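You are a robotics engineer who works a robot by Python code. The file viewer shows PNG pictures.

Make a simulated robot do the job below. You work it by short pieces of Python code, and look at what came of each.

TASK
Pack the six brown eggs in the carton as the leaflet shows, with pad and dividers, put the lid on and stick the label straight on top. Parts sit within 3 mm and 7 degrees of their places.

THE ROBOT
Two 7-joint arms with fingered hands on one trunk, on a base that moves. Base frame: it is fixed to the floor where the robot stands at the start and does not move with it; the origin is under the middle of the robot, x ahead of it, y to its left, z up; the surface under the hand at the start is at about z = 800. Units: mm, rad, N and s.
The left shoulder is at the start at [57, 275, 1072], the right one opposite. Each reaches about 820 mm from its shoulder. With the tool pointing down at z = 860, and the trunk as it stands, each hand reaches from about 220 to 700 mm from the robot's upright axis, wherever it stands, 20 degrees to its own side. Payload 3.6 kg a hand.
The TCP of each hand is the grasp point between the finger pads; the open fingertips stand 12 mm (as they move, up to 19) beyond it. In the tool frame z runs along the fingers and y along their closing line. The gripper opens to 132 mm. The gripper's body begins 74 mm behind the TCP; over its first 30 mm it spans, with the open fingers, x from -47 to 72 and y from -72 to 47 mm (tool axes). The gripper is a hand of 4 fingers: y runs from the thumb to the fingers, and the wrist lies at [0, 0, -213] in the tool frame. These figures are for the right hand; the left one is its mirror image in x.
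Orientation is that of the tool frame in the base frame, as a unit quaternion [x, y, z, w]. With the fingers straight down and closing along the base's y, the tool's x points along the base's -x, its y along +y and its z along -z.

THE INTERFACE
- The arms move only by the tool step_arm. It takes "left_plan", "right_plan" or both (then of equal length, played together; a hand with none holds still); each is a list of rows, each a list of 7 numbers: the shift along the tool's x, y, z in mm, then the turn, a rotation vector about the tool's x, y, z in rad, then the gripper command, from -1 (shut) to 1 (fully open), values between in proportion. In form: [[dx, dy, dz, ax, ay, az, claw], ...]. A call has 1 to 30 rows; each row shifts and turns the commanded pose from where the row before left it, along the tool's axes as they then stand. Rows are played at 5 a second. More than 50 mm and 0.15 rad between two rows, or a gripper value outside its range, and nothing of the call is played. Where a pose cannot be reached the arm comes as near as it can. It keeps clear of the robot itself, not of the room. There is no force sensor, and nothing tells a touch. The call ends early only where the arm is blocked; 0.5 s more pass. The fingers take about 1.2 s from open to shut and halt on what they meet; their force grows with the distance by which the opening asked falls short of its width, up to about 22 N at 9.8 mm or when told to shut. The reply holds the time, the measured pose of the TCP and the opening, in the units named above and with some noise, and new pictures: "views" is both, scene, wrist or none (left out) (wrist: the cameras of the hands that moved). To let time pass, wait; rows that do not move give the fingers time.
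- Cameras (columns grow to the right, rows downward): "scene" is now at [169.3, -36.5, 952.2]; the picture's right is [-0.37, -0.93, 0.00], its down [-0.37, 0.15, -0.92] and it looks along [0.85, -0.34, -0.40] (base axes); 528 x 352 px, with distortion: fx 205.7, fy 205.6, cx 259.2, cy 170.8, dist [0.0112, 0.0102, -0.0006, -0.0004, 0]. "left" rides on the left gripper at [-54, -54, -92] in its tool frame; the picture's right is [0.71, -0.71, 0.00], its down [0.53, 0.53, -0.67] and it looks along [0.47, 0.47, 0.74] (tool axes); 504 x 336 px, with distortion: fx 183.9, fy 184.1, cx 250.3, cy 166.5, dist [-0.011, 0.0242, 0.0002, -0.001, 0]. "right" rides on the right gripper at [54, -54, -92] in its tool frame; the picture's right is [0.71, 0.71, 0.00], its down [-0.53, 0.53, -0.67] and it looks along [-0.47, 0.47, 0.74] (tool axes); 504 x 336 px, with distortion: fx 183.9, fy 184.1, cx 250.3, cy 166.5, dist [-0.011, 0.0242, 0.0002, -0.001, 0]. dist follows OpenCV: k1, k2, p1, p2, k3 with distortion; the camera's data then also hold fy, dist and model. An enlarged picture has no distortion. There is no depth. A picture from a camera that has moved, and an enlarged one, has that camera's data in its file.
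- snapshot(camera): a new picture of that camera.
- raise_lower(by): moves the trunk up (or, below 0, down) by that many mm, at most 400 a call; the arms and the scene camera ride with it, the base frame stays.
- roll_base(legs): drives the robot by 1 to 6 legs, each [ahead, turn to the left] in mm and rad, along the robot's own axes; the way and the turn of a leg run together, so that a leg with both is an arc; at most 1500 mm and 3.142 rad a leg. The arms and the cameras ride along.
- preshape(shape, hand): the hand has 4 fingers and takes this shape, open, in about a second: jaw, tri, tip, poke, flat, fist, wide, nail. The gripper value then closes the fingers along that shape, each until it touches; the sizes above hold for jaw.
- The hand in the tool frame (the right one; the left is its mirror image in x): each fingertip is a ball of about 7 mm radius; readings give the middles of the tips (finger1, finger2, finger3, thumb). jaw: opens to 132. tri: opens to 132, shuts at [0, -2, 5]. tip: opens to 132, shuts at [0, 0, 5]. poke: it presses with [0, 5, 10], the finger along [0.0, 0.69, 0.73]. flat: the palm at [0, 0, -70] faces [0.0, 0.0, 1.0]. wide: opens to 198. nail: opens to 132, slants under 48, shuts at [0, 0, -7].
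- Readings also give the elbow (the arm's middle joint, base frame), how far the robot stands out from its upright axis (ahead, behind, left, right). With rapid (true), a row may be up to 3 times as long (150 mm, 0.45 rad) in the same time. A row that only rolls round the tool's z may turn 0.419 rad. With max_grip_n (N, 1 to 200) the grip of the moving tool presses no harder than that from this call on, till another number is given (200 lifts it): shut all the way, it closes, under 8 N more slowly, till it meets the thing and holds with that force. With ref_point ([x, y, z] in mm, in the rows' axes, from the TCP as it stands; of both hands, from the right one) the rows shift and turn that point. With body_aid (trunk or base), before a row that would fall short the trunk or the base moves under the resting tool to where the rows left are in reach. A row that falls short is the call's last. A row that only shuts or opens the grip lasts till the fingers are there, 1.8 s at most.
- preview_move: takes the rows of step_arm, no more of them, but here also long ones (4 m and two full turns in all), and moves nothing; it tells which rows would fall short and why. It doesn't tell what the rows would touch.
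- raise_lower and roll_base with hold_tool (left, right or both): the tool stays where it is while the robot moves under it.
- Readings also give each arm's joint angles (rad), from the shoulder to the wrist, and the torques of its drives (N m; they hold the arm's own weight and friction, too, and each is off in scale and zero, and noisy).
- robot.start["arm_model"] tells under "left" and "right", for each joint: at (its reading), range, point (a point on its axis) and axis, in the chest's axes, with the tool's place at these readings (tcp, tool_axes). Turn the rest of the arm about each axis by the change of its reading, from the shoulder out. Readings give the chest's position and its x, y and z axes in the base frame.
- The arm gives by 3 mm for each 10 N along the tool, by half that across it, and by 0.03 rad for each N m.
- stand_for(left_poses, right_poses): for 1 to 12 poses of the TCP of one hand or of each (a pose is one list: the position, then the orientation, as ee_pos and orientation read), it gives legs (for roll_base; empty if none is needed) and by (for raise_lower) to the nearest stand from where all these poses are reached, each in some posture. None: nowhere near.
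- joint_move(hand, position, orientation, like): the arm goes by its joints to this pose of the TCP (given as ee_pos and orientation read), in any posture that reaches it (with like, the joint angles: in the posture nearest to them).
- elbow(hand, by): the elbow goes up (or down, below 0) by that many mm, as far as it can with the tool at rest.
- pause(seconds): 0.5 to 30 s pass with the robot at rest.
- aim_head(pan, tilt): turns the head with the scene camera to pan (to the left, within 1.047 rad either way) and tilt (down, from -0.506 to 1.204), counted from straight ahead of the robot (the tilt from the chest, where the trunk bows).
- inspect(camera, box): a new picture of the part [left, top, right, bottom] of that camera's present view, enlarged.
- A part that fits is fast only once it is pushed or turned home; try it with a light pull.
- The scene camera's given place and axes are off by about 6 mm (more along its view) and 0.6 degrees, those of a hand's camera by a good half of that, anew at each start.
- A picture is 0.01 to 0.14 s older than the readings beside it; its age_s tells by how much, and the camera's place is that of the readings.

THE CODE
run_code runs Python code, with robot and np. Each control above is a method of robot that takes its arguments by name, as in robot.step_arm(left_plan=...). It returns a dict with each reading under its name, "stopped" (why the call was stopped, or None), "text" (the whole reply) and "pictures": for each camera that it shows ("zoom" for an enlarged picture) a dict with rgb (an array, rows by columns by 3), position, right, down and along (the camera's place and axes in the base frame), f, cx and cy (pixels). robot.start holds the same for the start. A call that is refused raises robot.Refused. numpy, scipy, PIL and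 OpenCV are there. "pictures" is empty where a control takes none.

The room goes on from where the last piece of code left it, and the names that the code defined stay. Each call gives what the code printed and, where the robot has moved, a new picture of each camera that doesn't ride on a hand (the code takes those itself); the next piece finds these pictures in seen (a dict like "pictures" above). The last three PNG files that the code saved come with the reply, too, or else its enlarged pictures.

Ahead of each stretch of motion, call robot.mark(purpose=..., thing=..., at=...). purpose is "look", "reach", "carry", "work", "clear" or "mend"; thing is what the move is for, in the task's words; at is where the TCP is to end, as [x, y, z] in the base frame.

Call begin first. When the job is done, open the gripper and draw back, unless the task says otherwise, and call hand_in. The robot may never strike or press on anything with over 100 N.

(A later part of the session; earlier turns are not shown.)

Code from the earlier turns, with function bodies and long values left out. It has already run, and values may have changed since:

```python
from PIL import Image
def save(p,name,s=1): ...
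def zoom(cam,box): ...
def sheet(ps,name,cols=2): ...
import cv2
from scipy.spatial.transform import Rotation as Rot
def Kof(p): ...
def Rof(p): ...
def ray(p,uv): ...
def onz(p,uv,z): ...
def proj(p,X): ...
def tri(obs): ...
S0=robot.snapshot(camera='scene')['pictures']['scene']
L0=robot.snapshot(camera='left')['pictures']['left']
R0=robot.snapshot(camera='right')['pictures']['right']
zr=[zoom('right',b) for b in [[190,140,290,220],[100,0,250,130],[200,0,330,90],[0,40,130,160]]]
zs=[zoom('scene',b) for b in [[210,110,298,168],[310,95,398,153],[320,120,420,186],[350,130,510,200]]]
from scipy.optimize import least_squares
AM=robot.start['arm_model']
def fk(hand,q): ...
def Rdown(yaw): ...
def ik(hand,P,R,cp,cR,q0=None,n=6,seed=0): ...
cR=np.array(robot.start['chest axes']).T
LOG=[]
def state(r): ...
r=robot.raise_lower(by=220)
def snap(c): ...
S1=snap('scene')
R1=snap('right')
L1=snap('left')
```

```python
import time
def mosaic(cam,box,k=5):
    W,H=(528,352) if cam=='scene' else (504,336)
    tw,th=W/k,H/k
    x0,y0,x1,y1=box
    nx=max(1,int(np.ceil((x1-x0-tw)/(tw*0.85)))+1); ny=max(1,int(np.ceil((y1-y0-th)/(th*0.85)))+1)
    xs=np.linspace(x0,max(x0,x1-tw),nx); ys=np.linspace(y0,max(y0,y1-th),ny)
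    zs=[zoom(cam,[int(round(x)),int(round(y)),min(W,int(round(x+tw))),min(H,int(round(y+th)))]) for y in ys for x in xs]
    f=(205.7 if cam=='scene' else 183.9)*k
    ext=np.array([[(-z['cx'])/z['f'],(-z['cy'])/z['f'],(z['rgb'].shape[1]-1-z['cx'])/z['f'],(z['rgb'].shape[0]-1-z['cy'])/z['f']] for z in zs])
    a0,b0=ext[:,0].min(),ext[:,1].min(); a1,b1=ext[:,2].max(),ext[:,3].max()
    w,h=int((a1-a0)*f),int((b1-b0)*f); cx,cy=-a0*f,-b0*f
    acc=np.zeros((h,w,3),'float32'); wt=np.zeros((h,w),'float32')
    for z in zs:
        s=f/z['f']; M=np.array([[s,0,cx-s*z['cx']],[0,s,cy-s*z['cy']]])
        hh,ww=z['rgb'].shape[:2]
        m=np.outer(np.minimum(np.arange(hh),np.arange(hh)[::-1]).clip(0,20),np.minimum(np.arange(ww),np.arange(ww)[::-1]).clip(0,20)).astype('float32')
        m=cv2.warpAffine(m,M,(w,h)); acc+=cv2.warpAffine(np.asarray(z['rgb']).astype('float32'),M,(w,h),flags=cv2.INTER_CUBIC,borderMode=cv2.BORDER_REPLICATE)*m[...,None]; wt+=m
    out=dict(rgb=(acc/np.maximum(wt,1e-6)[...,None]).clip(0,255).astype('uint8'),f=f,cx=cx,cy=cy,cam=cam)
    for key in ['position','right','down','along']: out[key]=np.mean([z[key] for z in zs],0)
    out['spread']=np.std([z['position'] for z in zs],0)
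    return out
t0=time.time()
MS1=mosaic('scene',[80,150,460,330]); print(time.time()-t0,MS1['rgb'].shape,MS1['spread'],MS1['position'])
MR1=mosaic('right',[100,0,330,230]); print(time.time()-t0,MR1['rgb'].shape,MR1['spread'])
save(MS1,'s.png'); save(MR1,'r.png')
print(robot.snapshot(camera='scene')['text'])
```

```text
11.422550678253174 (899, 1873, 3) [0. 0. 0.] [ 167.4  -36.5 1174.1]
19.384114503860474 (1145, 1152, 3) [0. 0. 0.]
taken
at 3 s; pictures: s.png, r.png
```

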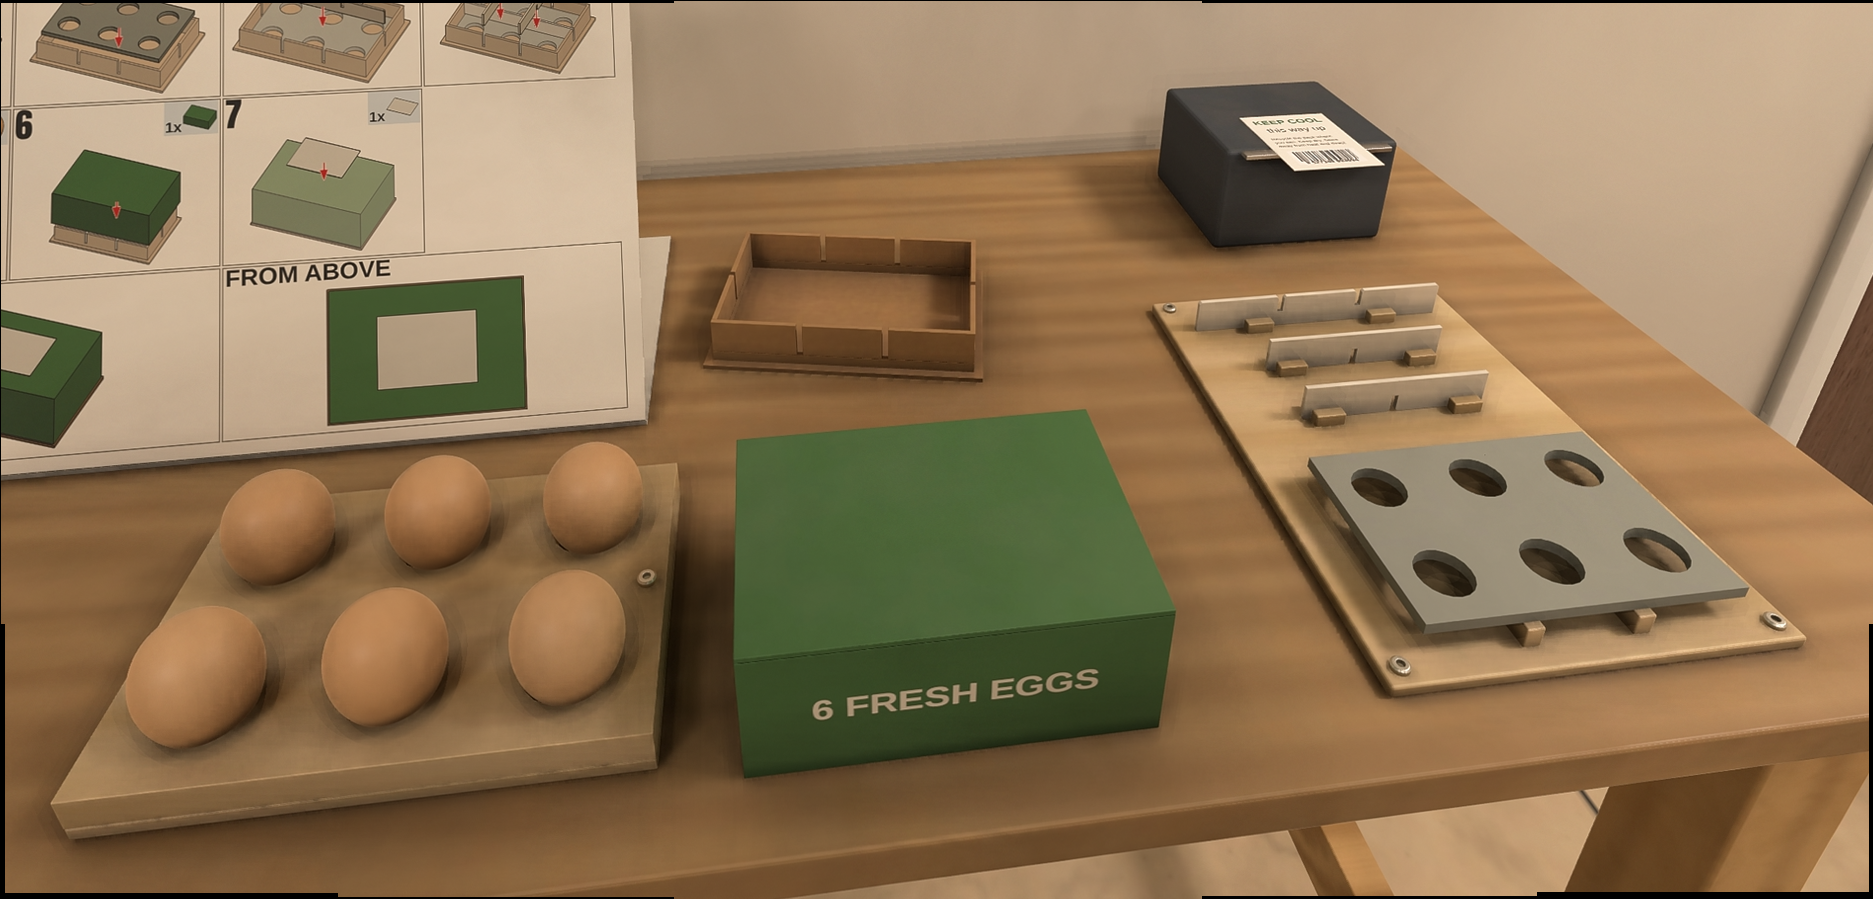

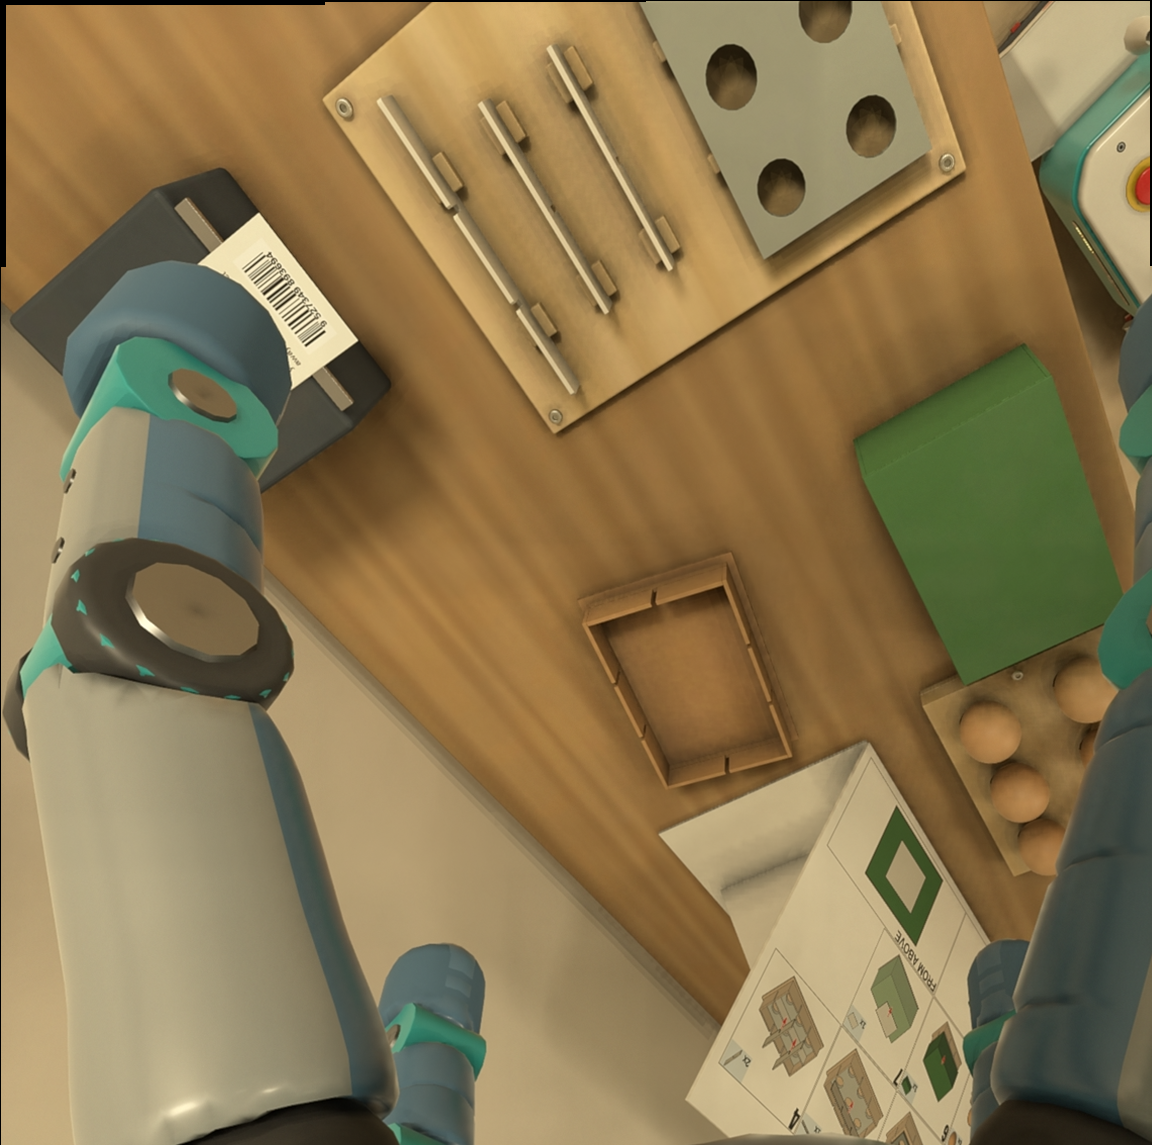

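```python
robot.mark(purpose='reach',thing='carton, pad and dividers (working stand)',at=[580,-388,1268])
r=robot.roll_base(legs=[[150,0]]); print(r['text']); last=r
r=robot.aim_head(pan=-0.6,tilt=0.85); last=r; print(r['text'])
MS2=mosaic('scene',[20,60,480,330]); save(MS2,'s.png')
MR2=mosaic('right',[130,0,340,230]); save(MR2,'r.png')
print({k:v for k,v in MS2.items() if k!='rgb'})
```

```text
t: 5.2
left_ee_pos: [570.8, -25.4, 1253.3]
left_orientation: [-0.001, 1.0, 0.0, -0.001]
left_finger_gap: 131.8
left_shape: jaw
left_fingertips: [[-72.4, 0.1, 5.0], [-0.5, 72.8, 4.8], [72.8, -0.4, 5.3], [0.0, -72.6, 4.5]]
left_joint angles: [1.887, 0.384, -1.124, 1.3, -1.295, 1.801, -0.201]
left_joint torques: [12.94, 5.55, 4.49, -1.45, -0.07, -0.27, 0.28]
left_elbow: [485.4, 238.9, 1393.6]
right_ee_pos: [583.0, -386.8, 1269.4]
right_orientation: [0.0, 1.0, 0.0, 0.0]
right_finger_gap: 132.0
right_shape: jaw
right_fingertips: [[72.1, -0.2, 4.5], [0.2, 72.3, 5.7], [-71.9, -0.4, 5.1], [-1.0, -73.0, 5.5]]
right_joint angles: [1.421, 1.361, -0.817, 1.644, 1.815, -2.018, -0.881]
right_joint torques: [9.78, 3.75, 5.58, 0.27, -0.03, 0.08, -0.01]
right_elbow: [365.4, -527.5, 1354.1]
trunk travel left (down, up): [-542.0, 134.0]
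robot x, y, heading: [153.1, 0.3, 0.003]
stands out: [509.0, 261.0, 342.0, 598.0]
chest position: [155.0, 1.2, 1264.2]
chest axes: [[1.0, 0.0019, -0.0048], [-0.0019, 1.0, 0.0], [0.0048, 0.0, 1.0]]
head pan, tilt: [-0.38, 0.408]
t: 6.5
left_ee_pos: [572.0, -24.9, 1252.8]
left_orientation: [-0.001, 1.0, 0.0, -0.002]
left_finger_gap: 131.8
left_shape: jaw
left_fingertips: [[-72.4, 0.1, 5.0], [-0.5, 72.8, 4.8], [72.8, -0.4, 5.3], [0.0, -72.6, 4.5]]
left_joint angles: [1.885, 0.384, -1.124, 1.3, -1.295, 1.801, -0.201]
left_joint torques: [13.63, 5.67, 5.01, -1.62, 0.0, -0.1, 0.15]
left_elbow: [485.4, 238.9, 1393.6]
right_ee_pos: [584.1, -386.5, 1269.6]
right_orientation: [0.0, 1.0, 0.0, -0.001]
right_finger_gap: 132.0
right_shape: jaw
right_fingertips: [[72.1, -0.2, 4.5], [0.2, 72.3, 5.7], [-71.9, -0.4, 5.1], [-1.0, -73.0, 5.5]]
right_joint angles: [1.421, 1.361, -0.817, 1.644, 1.815, -2.018, -0.881]
right_joint torques: [10.33, 3.52, 5.74, 0.03, 0.03, -0.02, -0.06]
right_elbow: [365.8, -528.6, 1351.4]
trunk travel left (down, up): [-542.0, 134.0]
robot x, y, heading: [152.9, 0.3, 0.003]
stands out: [511.0, 261.0, 342.0, 598.0]
chest position: [155.3, -0.8, 1264.7]
chest axes: [[1.0, 0.002, -0.0057], [-0.002, 1.0, 0.0001], [0.0057, 0.0, 1.0]]
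head pan, tilt: [-0.6, 0.848]
{'f': 1028.5, 'cx': np.float64(1168.3399122807018), 'cy': np.float64(554.8249561659848), 'cam': 'scene', 'position': array([ 296.9,  -46.3, 1134. ]), 'right': array([-0.564, -0.826,  0.001]), 'down': array([-0.62 ,  0.423, -0.661]), 'along': array([ 0.545, -0.373, -0.751]), 'spread': array([0., 0., 0.])}
at 6 s; pictures: scene, r.png
```

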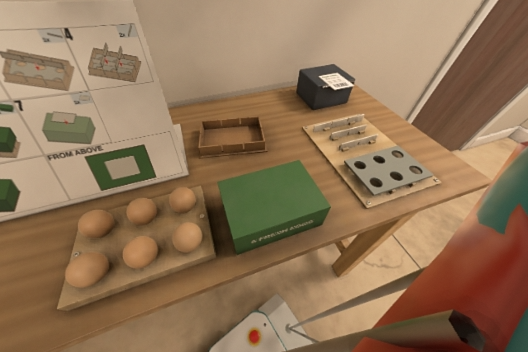

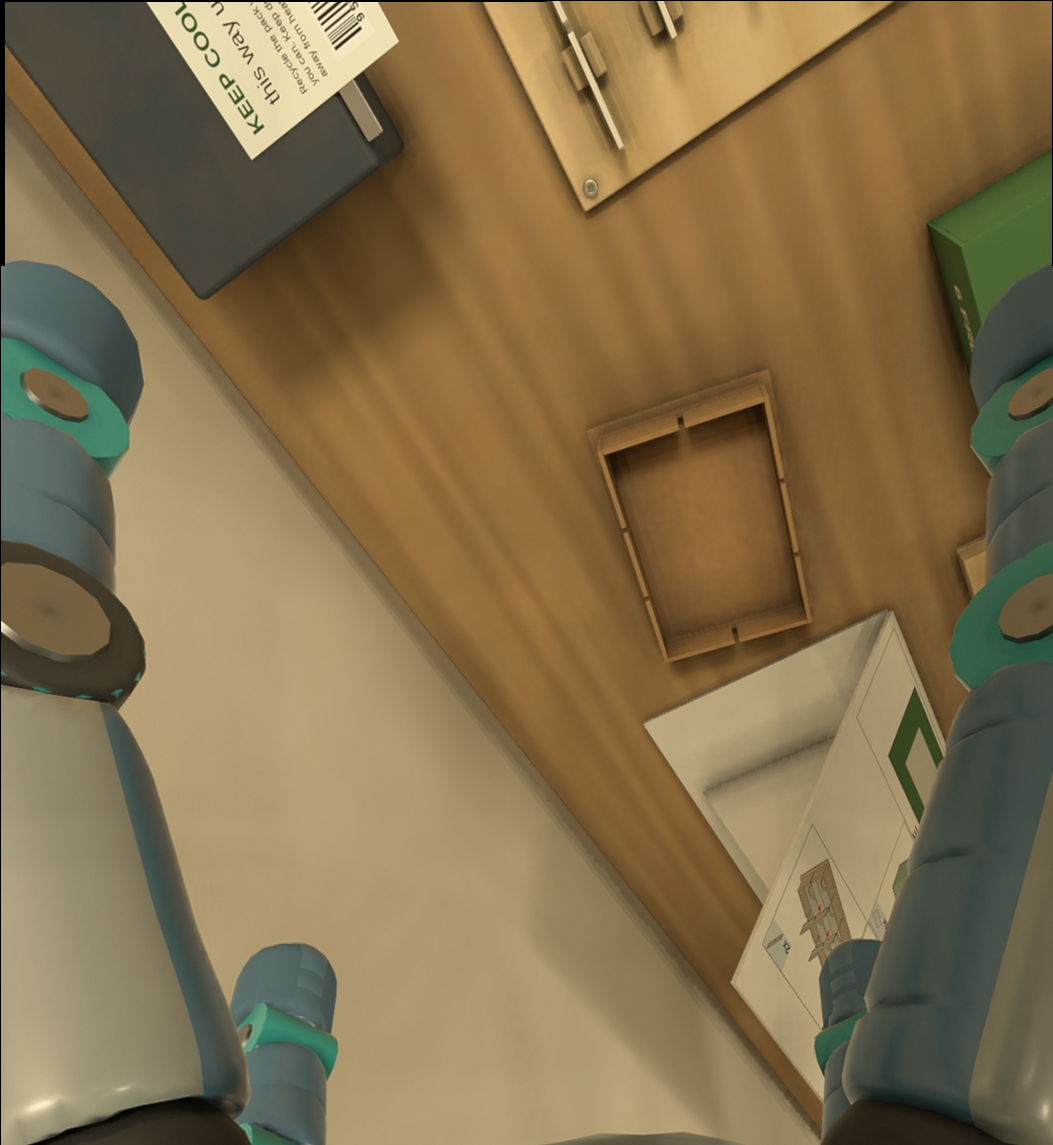

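View /workdir/runs/start0/s.png

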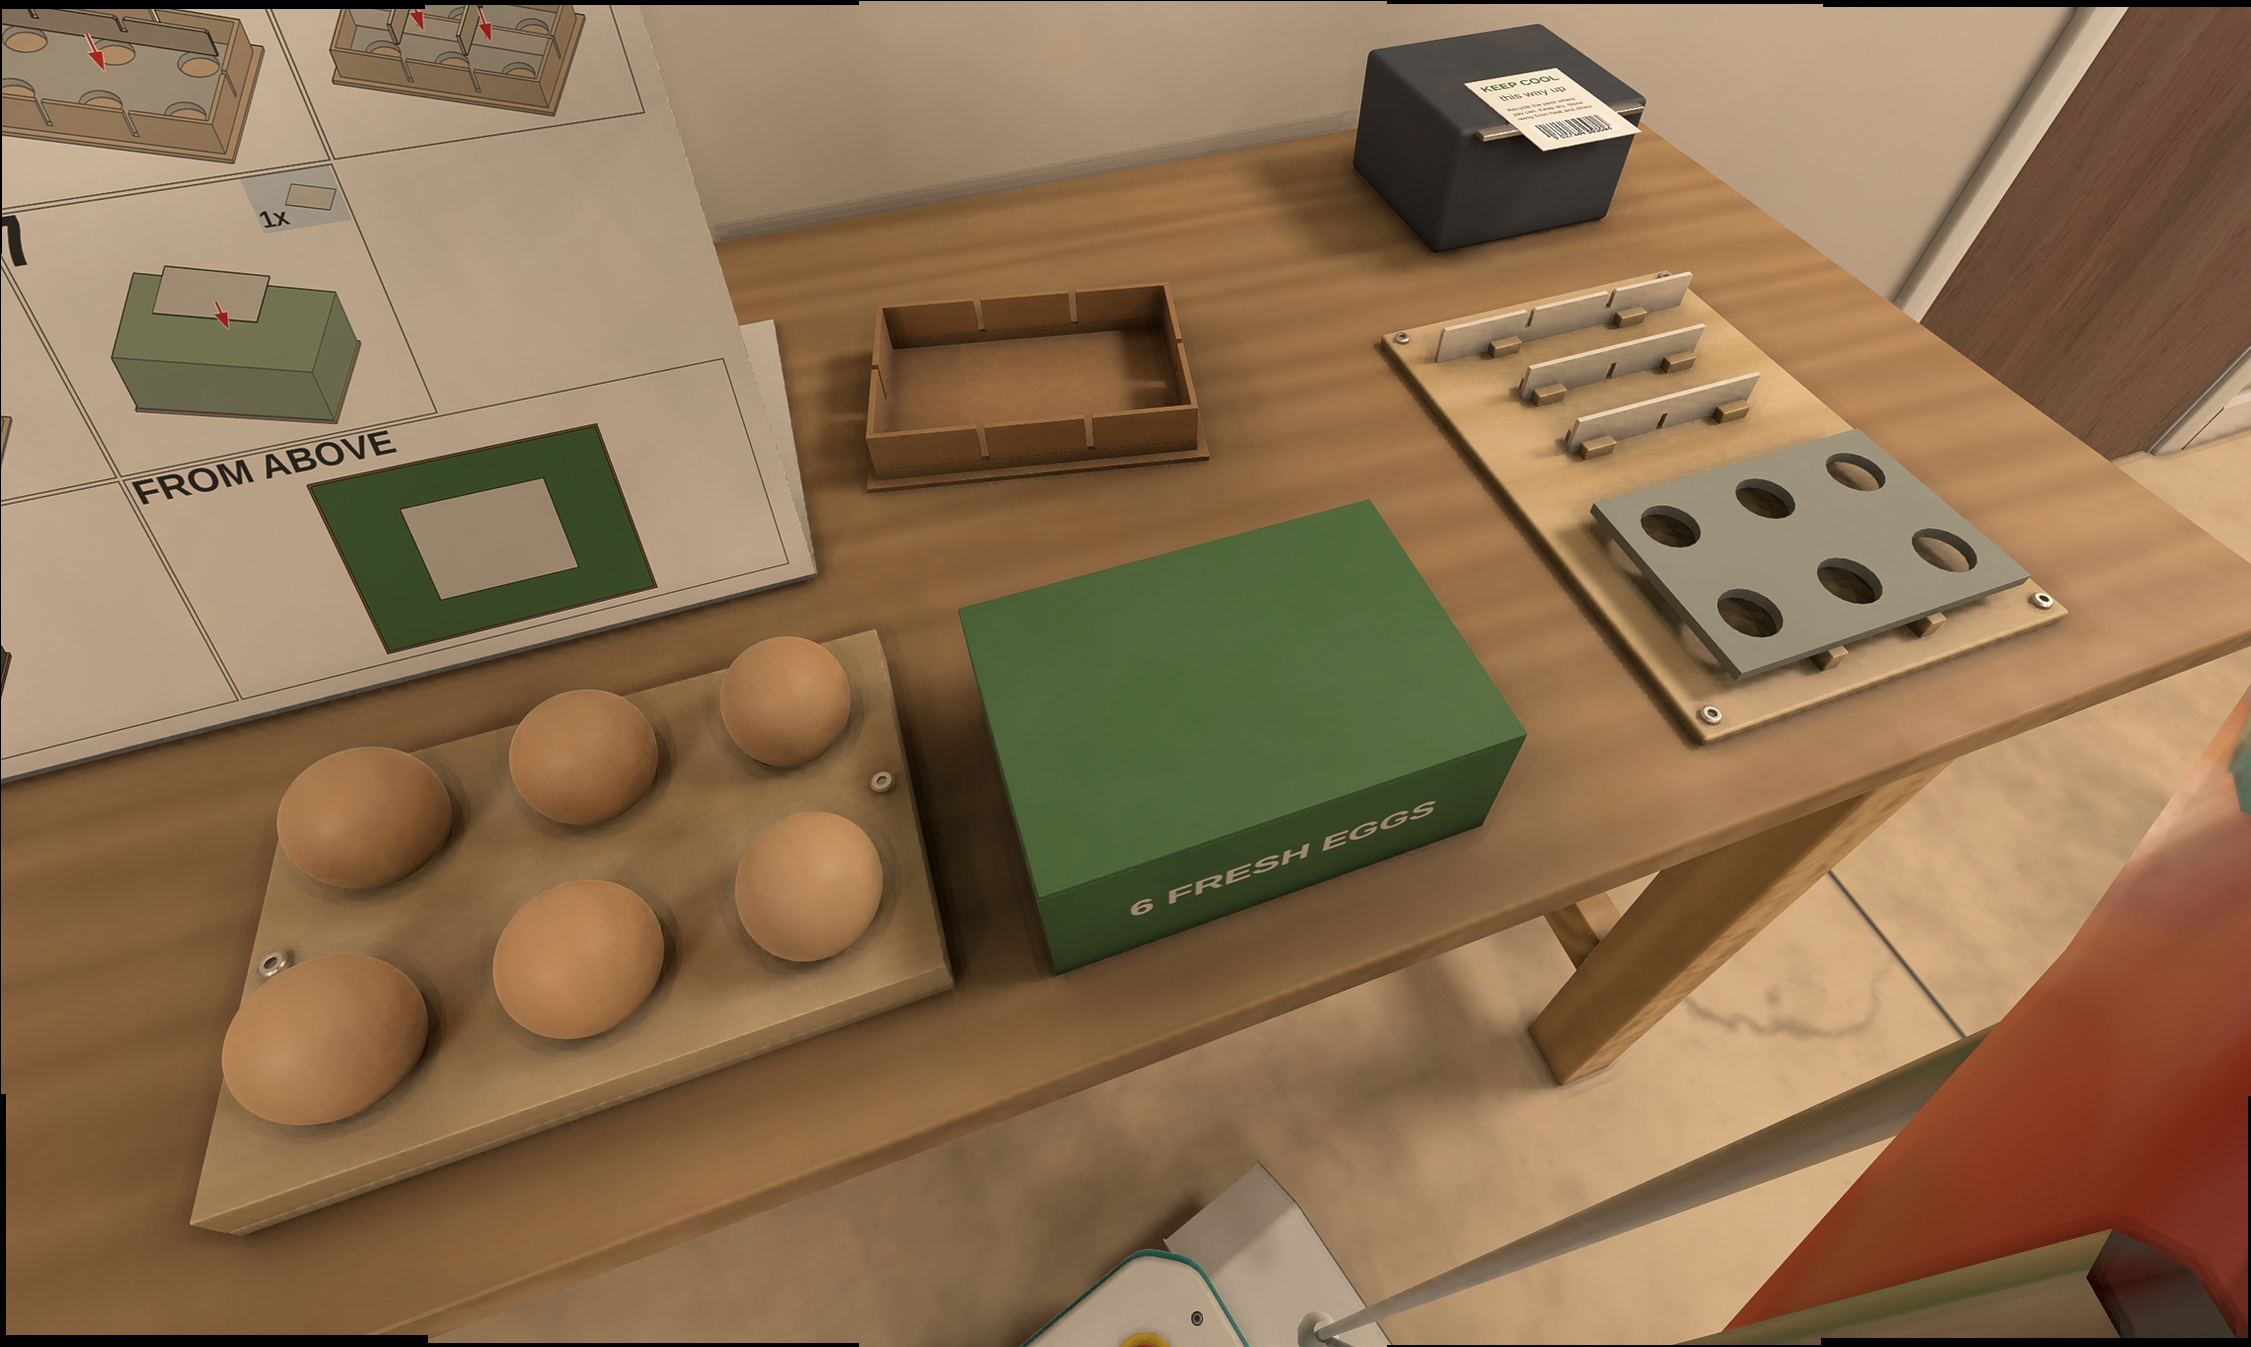

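```python
print(MS2['rgb'].shape)
V={}  # view name -> (picture, camera group, pose group)
for i,z in enumerate(zs): V['zs%d'%i]=(z,'scene','S0')
for i,z in enumerate(zr): V['zr%d'%i]=(z,'right','R0')
V['MS1']=(MS1,'scene','S1');V['MS2']=(MS2,'scene','S2');V['MR1']=(MR1,'right','R1');V['MR2']=(MR2,'right','R2')
OBS={
'scrFL':dict(zs1=(96,273),zs2=(31,108),MS1=(1169,308),MS2=(1402,338),zr1=(303,304),MR1=(556,416),MR2=(590,187)),
'scrNL':dict(zs2=(387,334),zs3=(146,237),MS1=(1399,664),MS2=(1711,714),zr2=(428,184),MR1=(947,162)),
'scrNR':dict(zs3=(473,215),MS1=(1774,620),MS2=(2042,600)),
'scrFR':dict(zr1=(116,85),MR1=(344,107),MS2=(1664,275)),
'cNL':dict(zs0=(47,164),MS1=(711,321),MS2=(866,436),zr0=(342,247),MR1=(792,756),MR2=(811,622)),
'cFL':dict(zs0=(108,112),MS1=(751,233),MS2=(879,307),zr0=(207,272),MR1=(668,787),MR2=(668,661)),
'cFR':dict(zs0=(416,115),MS1=(976,240),MS2=(1168,285),zr0=(108,130),MR1=(584,623),MR2=(600,451)),
'cNR':dict(MS1=(976,333),MS2=(1198,407),zr0=(268,90),MR1=(727,584),MR2=(767,402)),
'lFL':dict(zs1=(186,72),MS1=(1240,117),MS2=(1464,83),zr3=(291,246),MR2=(251,159)),
'lFR':dict(zs1=(294,70),MS1=(1324,113),MS2=(1557,68),zr3=(180,158)),
'lNL':dict(MS1=(1294,170),MS2=(1543,151),MR1=(358,341),MR2=(398,41)),
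'lNR':dict(MS1=(1384,165),MS2=(1641,131),zr3=(268,81),MR1=(259,213)),
'pFL':dict(zs2=(231,176),MS1=(1309,458),MS2=(1591,506),zr2=(217,291),MR1=(764,258)),
'pNL':dict(zs2=(420,278),MS1=(1425,625),MS2=(1738,672),zr2=(417,171),MR1=(929,152)),
'pNR':dict(MS1=(1748,591),MS2=(2030,577),zs3=(451,183)),
'pFR':dict(MS1=(1583,432),MS2=(1858,428)),
'dFL':dict(zs0=(69,167),MS1=(737,440),MS2=(959,609),MR1=(969,684)),
'dFR':dict(MS1=(1086,409),MS2=(1369,499),MR1=(862,476),MR2=(962,251)),
'dNR':dict(MS1=(1175,609),MS2=(1526,733),MR1=(1053,379)),
'dNL':dict(zs0=(49,296),MS1=(734,660),MS2=(1038,896)),
'scrE':dict(MS1=(646,577),MS2=(881,781),MR1=(1018,676)),
'leafB':dict(MS1=(671,236),MS2=(773,320),zr0=(200,299),MR1=(659,833),MR2=(644,723)),
}
def corrected(p,*ds):
    # each d: 3 shifts (camera axes, mm) and 3 turns (camera axes, rad)
    q=dict(p); R=Rof(p).T; U,_,Vt=np.linalg.svd(R); R=U@Vt; pos=np.array(p['position'],float)
    for d in ds:
        pos=pos+R@d[:3]; R=R@Rot.from_rotvec(d[3:]).as_matrix()
    q['position']=pos; q['right'],q['down'],q['along']=R.T
    return q
def pp(p,X):
    c=(np.asarray(X,float)-p['position'])@Rof(p).T
    return c[...,:2]/c[...,2:]*p['f']+np.array([p['cx'],p['cy']])
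SIG={'scene':np.array([4,4,8,.008,.008,.008]),'right':np.array([2.5,2.5,4,.005,.005,.005]),'left':np.array([2.5,2.5,4,.005,.005,.005])}
PSIG=np.array([.6,.6,.6,.002,.002,.002])
def BA(OBS,V,sig=1.2,verbose=True):
    used=set(v for o in OBS.values() for v in o)
    cams=sorted(set(V[v][1] for v in used)); poses=sorted(set(V[v][2] for v in used)); names=list(OBS)
    X0=np.array([tri([(V[v][0],uv) for v,uv in OBS[n].items()])[0] for n in names])
    nc,npz=len(cams),len(poses)
    def un(x):
        C={c:x[6*i:6*i+6]*SIG[c] for i,c in enumerate(cams)}
        P={c:x[6*(nc+i):6*(nc+i)+6]*PSIG for i,c in enumerate(poses)}
        return C,P,x[6*(nc+npz):].reshape(-1,3)
    def f(x):
        C,P,X=un(x); W={v:corrected(V[v][0],P[V[v][2]],C[V[v][1]]) for v in used}
        r=[(pp(W[v],X[i])-uv)/sig for i,n in enumerate(names) for v,uv in OBS[n].items()]
        return np.r_[np.concatenate(r),x[:6*(nc+npz)]]
    s=least_squares(f,np.r_[np.zeros(6*(nc+npz)),X0.ravel()],loss='soft_l1',f_scale=2)
    C,P,X=un(s.x); cov=np.linalg.inv(s.jac.T@s.jac); sd=np.sqrt(np.diag(cov))
    if verbose:
        for i,c in enumerate(cams): print(c,C[c][:3],C[c][3:]*1000,'sd',sd[6*i:6*i+6]*SIG[c]*[1,1,1,1e3,1e3,1e3])
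        for c in poses: print(c,P[c][:3],P[c][3:]*1000)
        k=0
        for i,n in enumerate(names):
            m=len(OBS[n]); e=np.linalg.norm(s.fun[k:k+2*m].reshape(-1,2),axis=1)*sig; k+=2*m
            print(n,X[i].round(1),sd[6*(nc+npz)+3*i:][:3].round(1),e.round(1))
    return C,P,dict(zip(names,X))
C,P,X=BA(OBS,V)
def rect(a,b,c,d):
    a,b,c,d=[X[k] for k in (a,b,c,d)]
    print('centre',(a+b+c+d)/4,'sides',[round(float(np.linalg.norm(u-v)),1) for u,v in [(a,b),(b,c),(c,d),(d,a)]],'ang',[round(float(np.arctan2(*(u-v)[1::-1])),3) for u,v in [(b,a),(b,c),(c,d),(a,d)]])
for k in 'clpd': print(k); rect(k+'NL',k+'FL',k+'FR',k+'NR')
```

```text
(1347, 2251, 3)
right [ 1.05   1.344 -3.294] [-0.599  3.023  3.845] sd [1.913 1.784 3.141 2.744 3.332 3.376]
scene [ 0.735  6.944 -4.993] [-5.397  6.878  8.695] sd [2.828 2.097 2.168 3.435 3.607 3.018]
R0 [-0.367  0.286  0.017] [-0.111 -1.428 -1.286]
R1 [ 0.243  0.055 -0.289] [0.135 0.784 2.561]
R2 [ 0.174 -0.264  0.197] [-0.118  1.074 -0.36 ]
S0 [0.126 0.269 0.053] [-0.089  0.591  2.957]
S1 [0.095 0.01  0.018] [-1.332 -0.379 -1.013]
S2 [-0.208 -0.155 -0.099] [ 1.075  0.187 -0.944]
scrFL [ 579.  -393.4  803.3] [2.3 2.8 2.5] [0.8 0.2 1.1 0.5 0.6 0.3 1.3]
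scrNL [ 344.4 -328.8  803.1] [2.1 2.6 2.2] [0.6 0.9 1.4 1.1 0.8 0.9]
scrNR [ 300.4 -486.7  803.5] [2.3 3.  2.5] [0.7 0.9 0.6]
scrFR [ 535.7 -551.1  804.3] [2.5 2.9 2.8] [0.6 1.1 1.2]
cNL [ 642.9 -126.3  825.2] [2.3 2.9 2.4] [0.2 0.8 0.9 0.1 0.4 1.1]
cFL [ 728.6 -172.4  825. ] [2.5 3.  2.6] [2.2 1.2 2.1 0.3 0.6 1.1]
cFR [ 663.5 -302.8  824.6] [2.3 2.8 2.5] [3.1 1.1 1.7 1.7 0.7 1.6]
cNR [ 576.4 -257.8  825.3] [2.2 2.7 2.4] [2.2 2.5 1.1 2.9 3.3]
lFL [ 669.8 -510.8  871.9] [2.5 2.9 2.7] [2.4 0.4 0.5 1.4 0.7]
lFR [ 653.8 -569.2  871.3] [2.8 3.1 2.8] [2.6 1.9 0.7 0.9]
lNL [ 593.3 -489.2  871.4] [2.3 2.8 2.6] [0.6 0.9 1.2 0.8]
lNR [ 577.1 -546.5  871.8] [2.4 2.8 2.6] [0.7 0.5 0.1 0.1]
pFL [ 435.9 -365.2  816.6] [2.1 2.6 2.3] [1.  1.2 2.  0.6 1.3]
pNL [ 347.1 -340.8  817.1] [2.1 2.6 2.2] [0.7 1.  1.  1.7 3.5]
pNR [ 308.1 -474.9  818.1] [2.3 3.  2.5] [1.2 0.9 0.5]
pFR [ 398.1 -502.2  817.6] [2.5 3.9 3.1] [0.2 0.2]
dFL [ 506.1 -106.7  858.7] [2.1 2.7 2.2] [1.4 0.9 1.6 2.1]
dFR [ 466.6 -257.2  857.6] [2.1 2.6 2.3] [0.4 0.2 3.4 2.3]
dNR [ 363.3 -227.9  858.9] [2.  2.6 2.2] [0.5 0.5 1.1]
dNL [404.6 -78.7 858.1] [2.1 2.6 2.1] [0.4 1.  0.5]
scrE [487.4 -60.5 817.7] [2.2 2.8 2.5] [0.6 0.4 0.1]
leafB [ 788.5 -130.9  798.5] [2.7 3.1 2.8] [0.2 0.4 0.6 0.3 1. ]
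c
centre [ 652.863 -214.801  825.028] sides [97.3, 145.8, 98.0, 147.3] ang [-0.493, 1.107, -0.477, 1.102]
l
centre [ 623.48  -528.908  871.603] sides [79.5, 60.6, 80.0, 59.6] ang [-0.275, 1.303, -0.287, 1.295]
p
centre [ 372.303 -420.772  817.359] sides [92.1, 142.2, 94.1, 139.7] ang [-0.268, 1.301, -0.295, 1.288]
d
centre [ 435.154 -167.646  858.342] sides [105.3, 155.6, 107.4, 154.7] ang [-0.269, 1.314, -0.277, 1.301]
at 6 s; pictures: none, as the robot has not moved
```

```python
def cv(v): return corrected(V[v][0],P.get(V[v][2],np.zeros(6)),C[V[v][1]])
def ortho(p,o,ex,ey,w,h,s=5,grid=10):
    # picture of the plane through o spanned by ex (to the right) and ey (up); w,h in mm
    ex=np.array(ex,float);ey=np.array(ey,float)
    a,b=np.meshgrid((np.arange(int(w*s))+.5)/s-w/2,h/2-(np.arange(int(h*s))+.5)/s)
    uv=pp(p,np.array(o,float)+a[...,None]*ex+b[...,None]*ey).astype('float32')
    im=cv2.remap(np.ascontiguousarray(p['rgb']),uv[...,0],uv[...,1],cv2.INTER_CUBIC)
    if grid:
        for t in np.arange(-int(w/2/grid)*grid,w/2,grid):
            x=int((t+w/2)*s); cv2.line(im,(x,0),(x,8 if t else 20),(255,255,0),1)
        for t in np.arange(-int(h/2/grid)*grid,h/2,grid):
            y=int((h/2-t)*s); cv2.line(im,(0,y),(8 if t else 20,y),(255,255,0),1)
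    return im
def axes(th):
    # u: away from the robot, w: to the robot's right
    return np.array([np.cos(th),np.sin(th),0]),np.array([np.sin(th),-np.cos(th),0])
Z=np.array([0,0,1.])
u,w=axes(-0.277); uc,wc=axes(-0.47)
ims=[ortho(cv('MS2'),[372.3,-420.8,817.4],w,u,180,130),ortho(cv('MR1'),[495,-452,824],w,u,180,130),
     ortho(cv('MS2'),[652.9,-214.8,825],wc,uc,180,130),ortho(cv('MR2'),[652.9,-214.8,825],wc,uc,180,130)]
sheet(ims,'a.png')
cN=np.array([652.9,-214.8,812])-uc*48.7
ims=[ortho(cv('zs2'),[459.5,-444,815],w,Z,170,40,6),ortho(cv('zs1'),[535,-465,815],w,Z,170,40,6),ortho(cv('MS2'),cN,wc,Z,170,40,6),ortho(cv('zs3'),np.array([372.3,-420.8,810])-46*u,w,Z,170,40,6),ortho(cv('MS1'),np.array([435.1,-167.6,828])-53*u,w,Z,170,80,6)]
Image.fromarray(np.vstack(ims)).save('b.png')
```

```text
at 6 s; pictures: a.png, b.png
```

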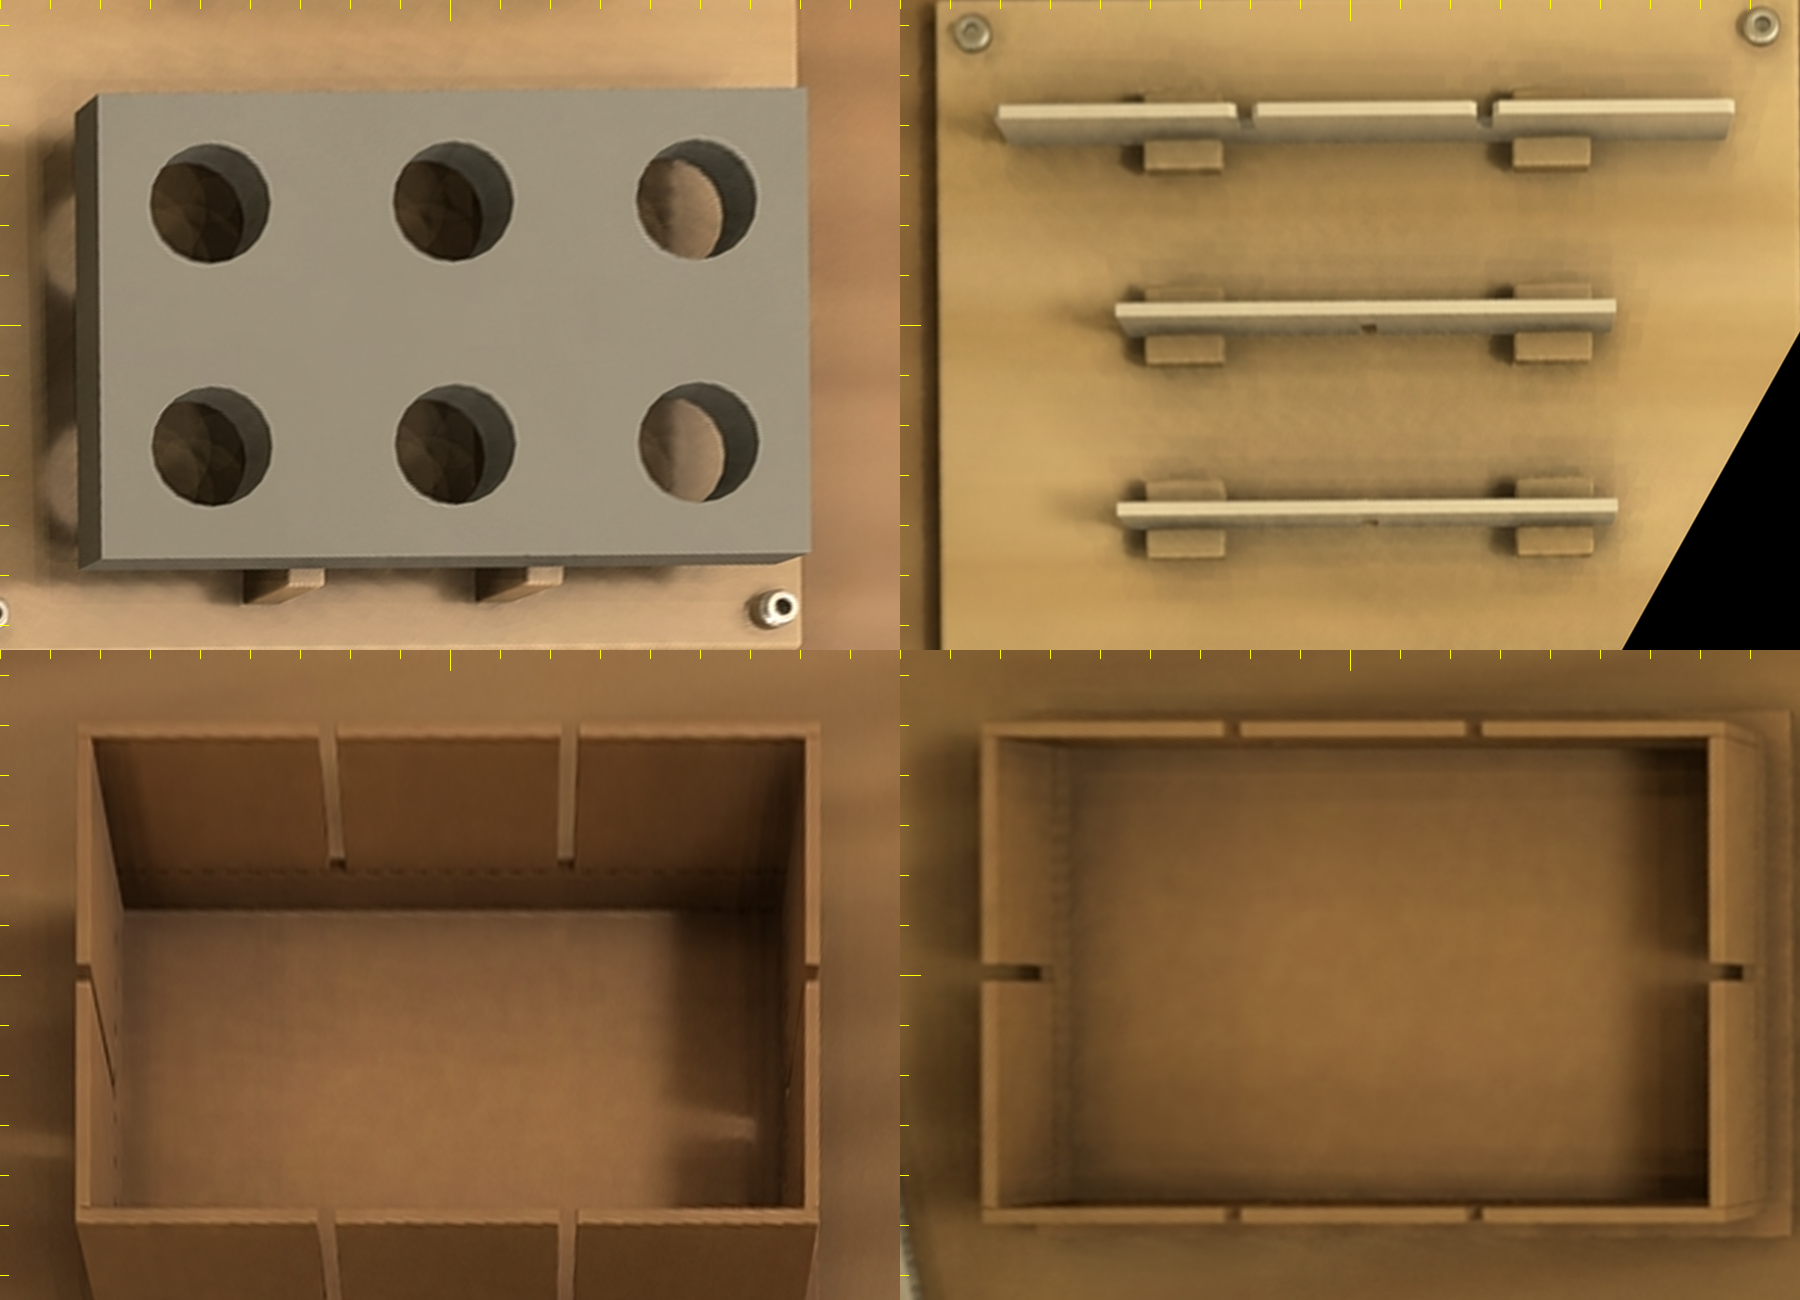

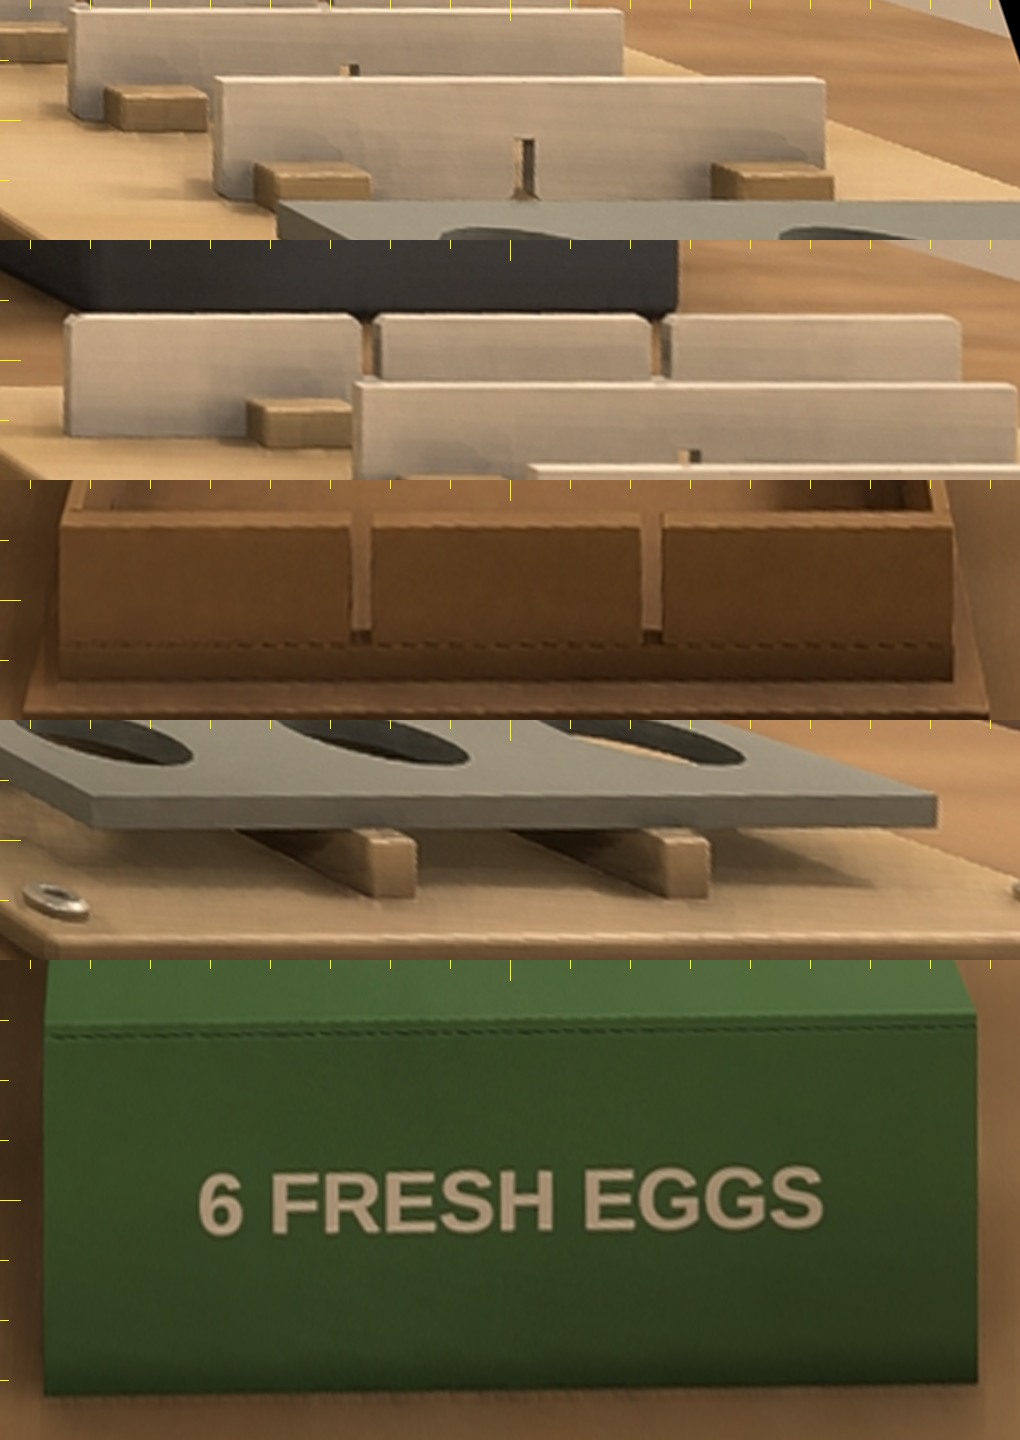

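```python
from scipy.spatial.transform import Slerp
def pose(r,h='right'): return np.array(r[h+'_ee_pos'],float),Rot.from_quat(r[h+'_orientation']).as_matrix()
CMD={h:[*pose(last,h),1.0] for h in ('left','right')}
def claw(gap): return float(np.clip(gap/66-1,-1,1))
def plan(wps,hand='right',v=200,wv=0.6,blend=25,nmin=2,vend=None,n=None,claw_by=1.0):
    # wps: list of (position, rotation or None, claw or None); a flowing path with rounded corners
    p0,R0_,c0=CMD[hand]; Ps=[np.array(p0)];Rs=[R0_];Cs=[c0]
    for p,R,c in wps:
        Ps.append(np.array(p,float) if p is not None else Ps[-1]);Rs.append(R if R is not None else Rs[-1]);Cs.append(c if c is not None else Cs[-1])
    Ps=np.array(Ps); RR=Rot.from_matrix(np.array(Rs))
    seg=[max(np.linalg.norm(Ps[i+1]-Ps[i]),(RR[i].inv()*RR[i+1]).magnitude()*v/wv,1e-3) for i in range(len(wps))]
    s=np.r_[0,np.cumsum(seg)]; L=s[-1]
    if n is None: n=max(nmin,int(np.ceil(L/(v/5)*1.3))+1)
    t=np.arange(1,n+1)/n; tt=np.linspace(0,1,401); vel=np.minimum(1,np.minimum(tt/0.18+0.12,(1-tt)/0.3+0.08)); cs=np.r_[0,np.cumsum((vel[1:]+vel[:-1])/2)]; sk=np.interp(t,tt,cs/cs[-1])*L
    def at(x):
        b=min(blend,x,L-x); xs=x+np.linspace(-b,b,21)
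        return np.array([np.interp(xs,s,Ps[:,i]).mean() for i in range(3)])
    sl=Slerp(s,RR); rows=[]; p,R=Ps[0],Rs[0]
    for x in sk:
        x=min(x,L); q=at(x); Q=sl(x).as_matrix()
        rows.append([float(a) for a in (*(R.T@(q-p)),*Rot.from_matrix(R.T@Q).as_rotvec(),np.interp(min(L,x/claw_by),s,Cs))]); p,R=q,Q
    return rows,[p,R,Cs[-1]]
def yawof(R): return float(np.arctan2(-R[0,1],R[1,1]))
def report(r,h='right'):
    p,R=pose(r,h); e=Rot.from_matrix(R@CMD[h][1].T).as_rotvec()
    print('t',r['t'],'stopped',r['stopped'],'| pos',p,'err',(p-CMD[h][0]).round(1),'roterr',e.round(4),'gap',r[h+'_finger_gap'])
    print('  tips',r[h+'_fingertips'],'q',r[h+'_joint angles'],'elbow',r[h+'_elbow'])
def play(rows,end,hand='right',**kw):
    global last
    assert len(rows)<=30,len(rows)
    r=robot.step_arm(**{hand+'_plan':rows},**kw); CMD[hand]=end; last=r; LOG.append(state(r)); report(r,hand)
    extra=[l for l in r['text'].split('\n') if not l.startswith(('t:','left_','right_','trunk','robot x','stands','chest','head'))]
    if extra: print(extra)
    return r
def go(wps,hand='right',grip=None,**kw):
    rows,end=plan(wps,hand,**kw)
    return play(rows,end,hand,**({'max_grip_n':grip} if grip else {}))
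def prev(wps,hand='right',**kw):
    rows,end=plan(wps,hand,**kw); print(len(rows),np.abs(np.array(rows))[:,:6].max(0))
    print(robot.preview_move(**{hand+'_plan':rows})['text'])
th_p=-0.267; u,w=axes(th_p)
padc=np.array([372.3,-420.8,817.4])+0.9*w+0.4*u
G=padc+24.3*w; yaw_p=th_p+np.pi/4; print(G,yaw_p)
W1=[(G+[0,0,150],Rdown(yaw_p),claw(54.7)),(G+[0,0,75],None,None)]
prev(W1)
```

```text
[ 366.037 -445.213  817.4  ] 0.5183981633974483
16 [21.032  4.327 29.538  0.     0.     0.048]
every row is in reach
right fingertips at the last pose, as now bent (base frame): [[303.0, -482.0, 888.0], [330.0, -384.0, 888.0], [428.0, -411.0, 889.0], [402.0, -510.0, 888.0]]
at 6 s; pictures: scene
```

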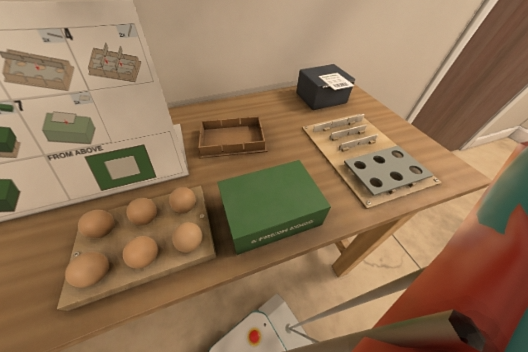

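```python
robot.mark(purpose='reach',thing='pad',at=[366,-445,820])
r=go([(G+[0,0,140],Rdown(yaw_p),claw(54.7)),(G+[0,0,45],None,None)])
def addview(name,cam,box,k=5):
    m=mosaic(cam,box,k); m['st']=state(last); V[name]=(m,cam,name); return m
m=addview('R3','right',[60,0,440,270],4); save(m,'r.png')
m=addview('S3','scene',[300,60,460,215],6); save(m,'s2.png')
```

```text
t 11.0 stopped None | pos [ 365.1 -447.1  864. ] err [-0.9 -1.9  1.6] roterr [ 0.004  0.001 -0.001] gap 55.9
  tips [[33.5, -0.1, 4.1], [-0.5, 32.3, 5.6], [-32.8, -0.9, 5.0], [-0.3, -33.8, 4.7]] q [0.494, 1.684, -1.388, 2.25, 1.0, -0.799, -1.148] elbow [226.8, -593.0, 1290.4]
["right joints allow a turn about the tool's z of: [4.189, -1.92]"]
at 11 s; pictures: scene, r.png, s2.png
```

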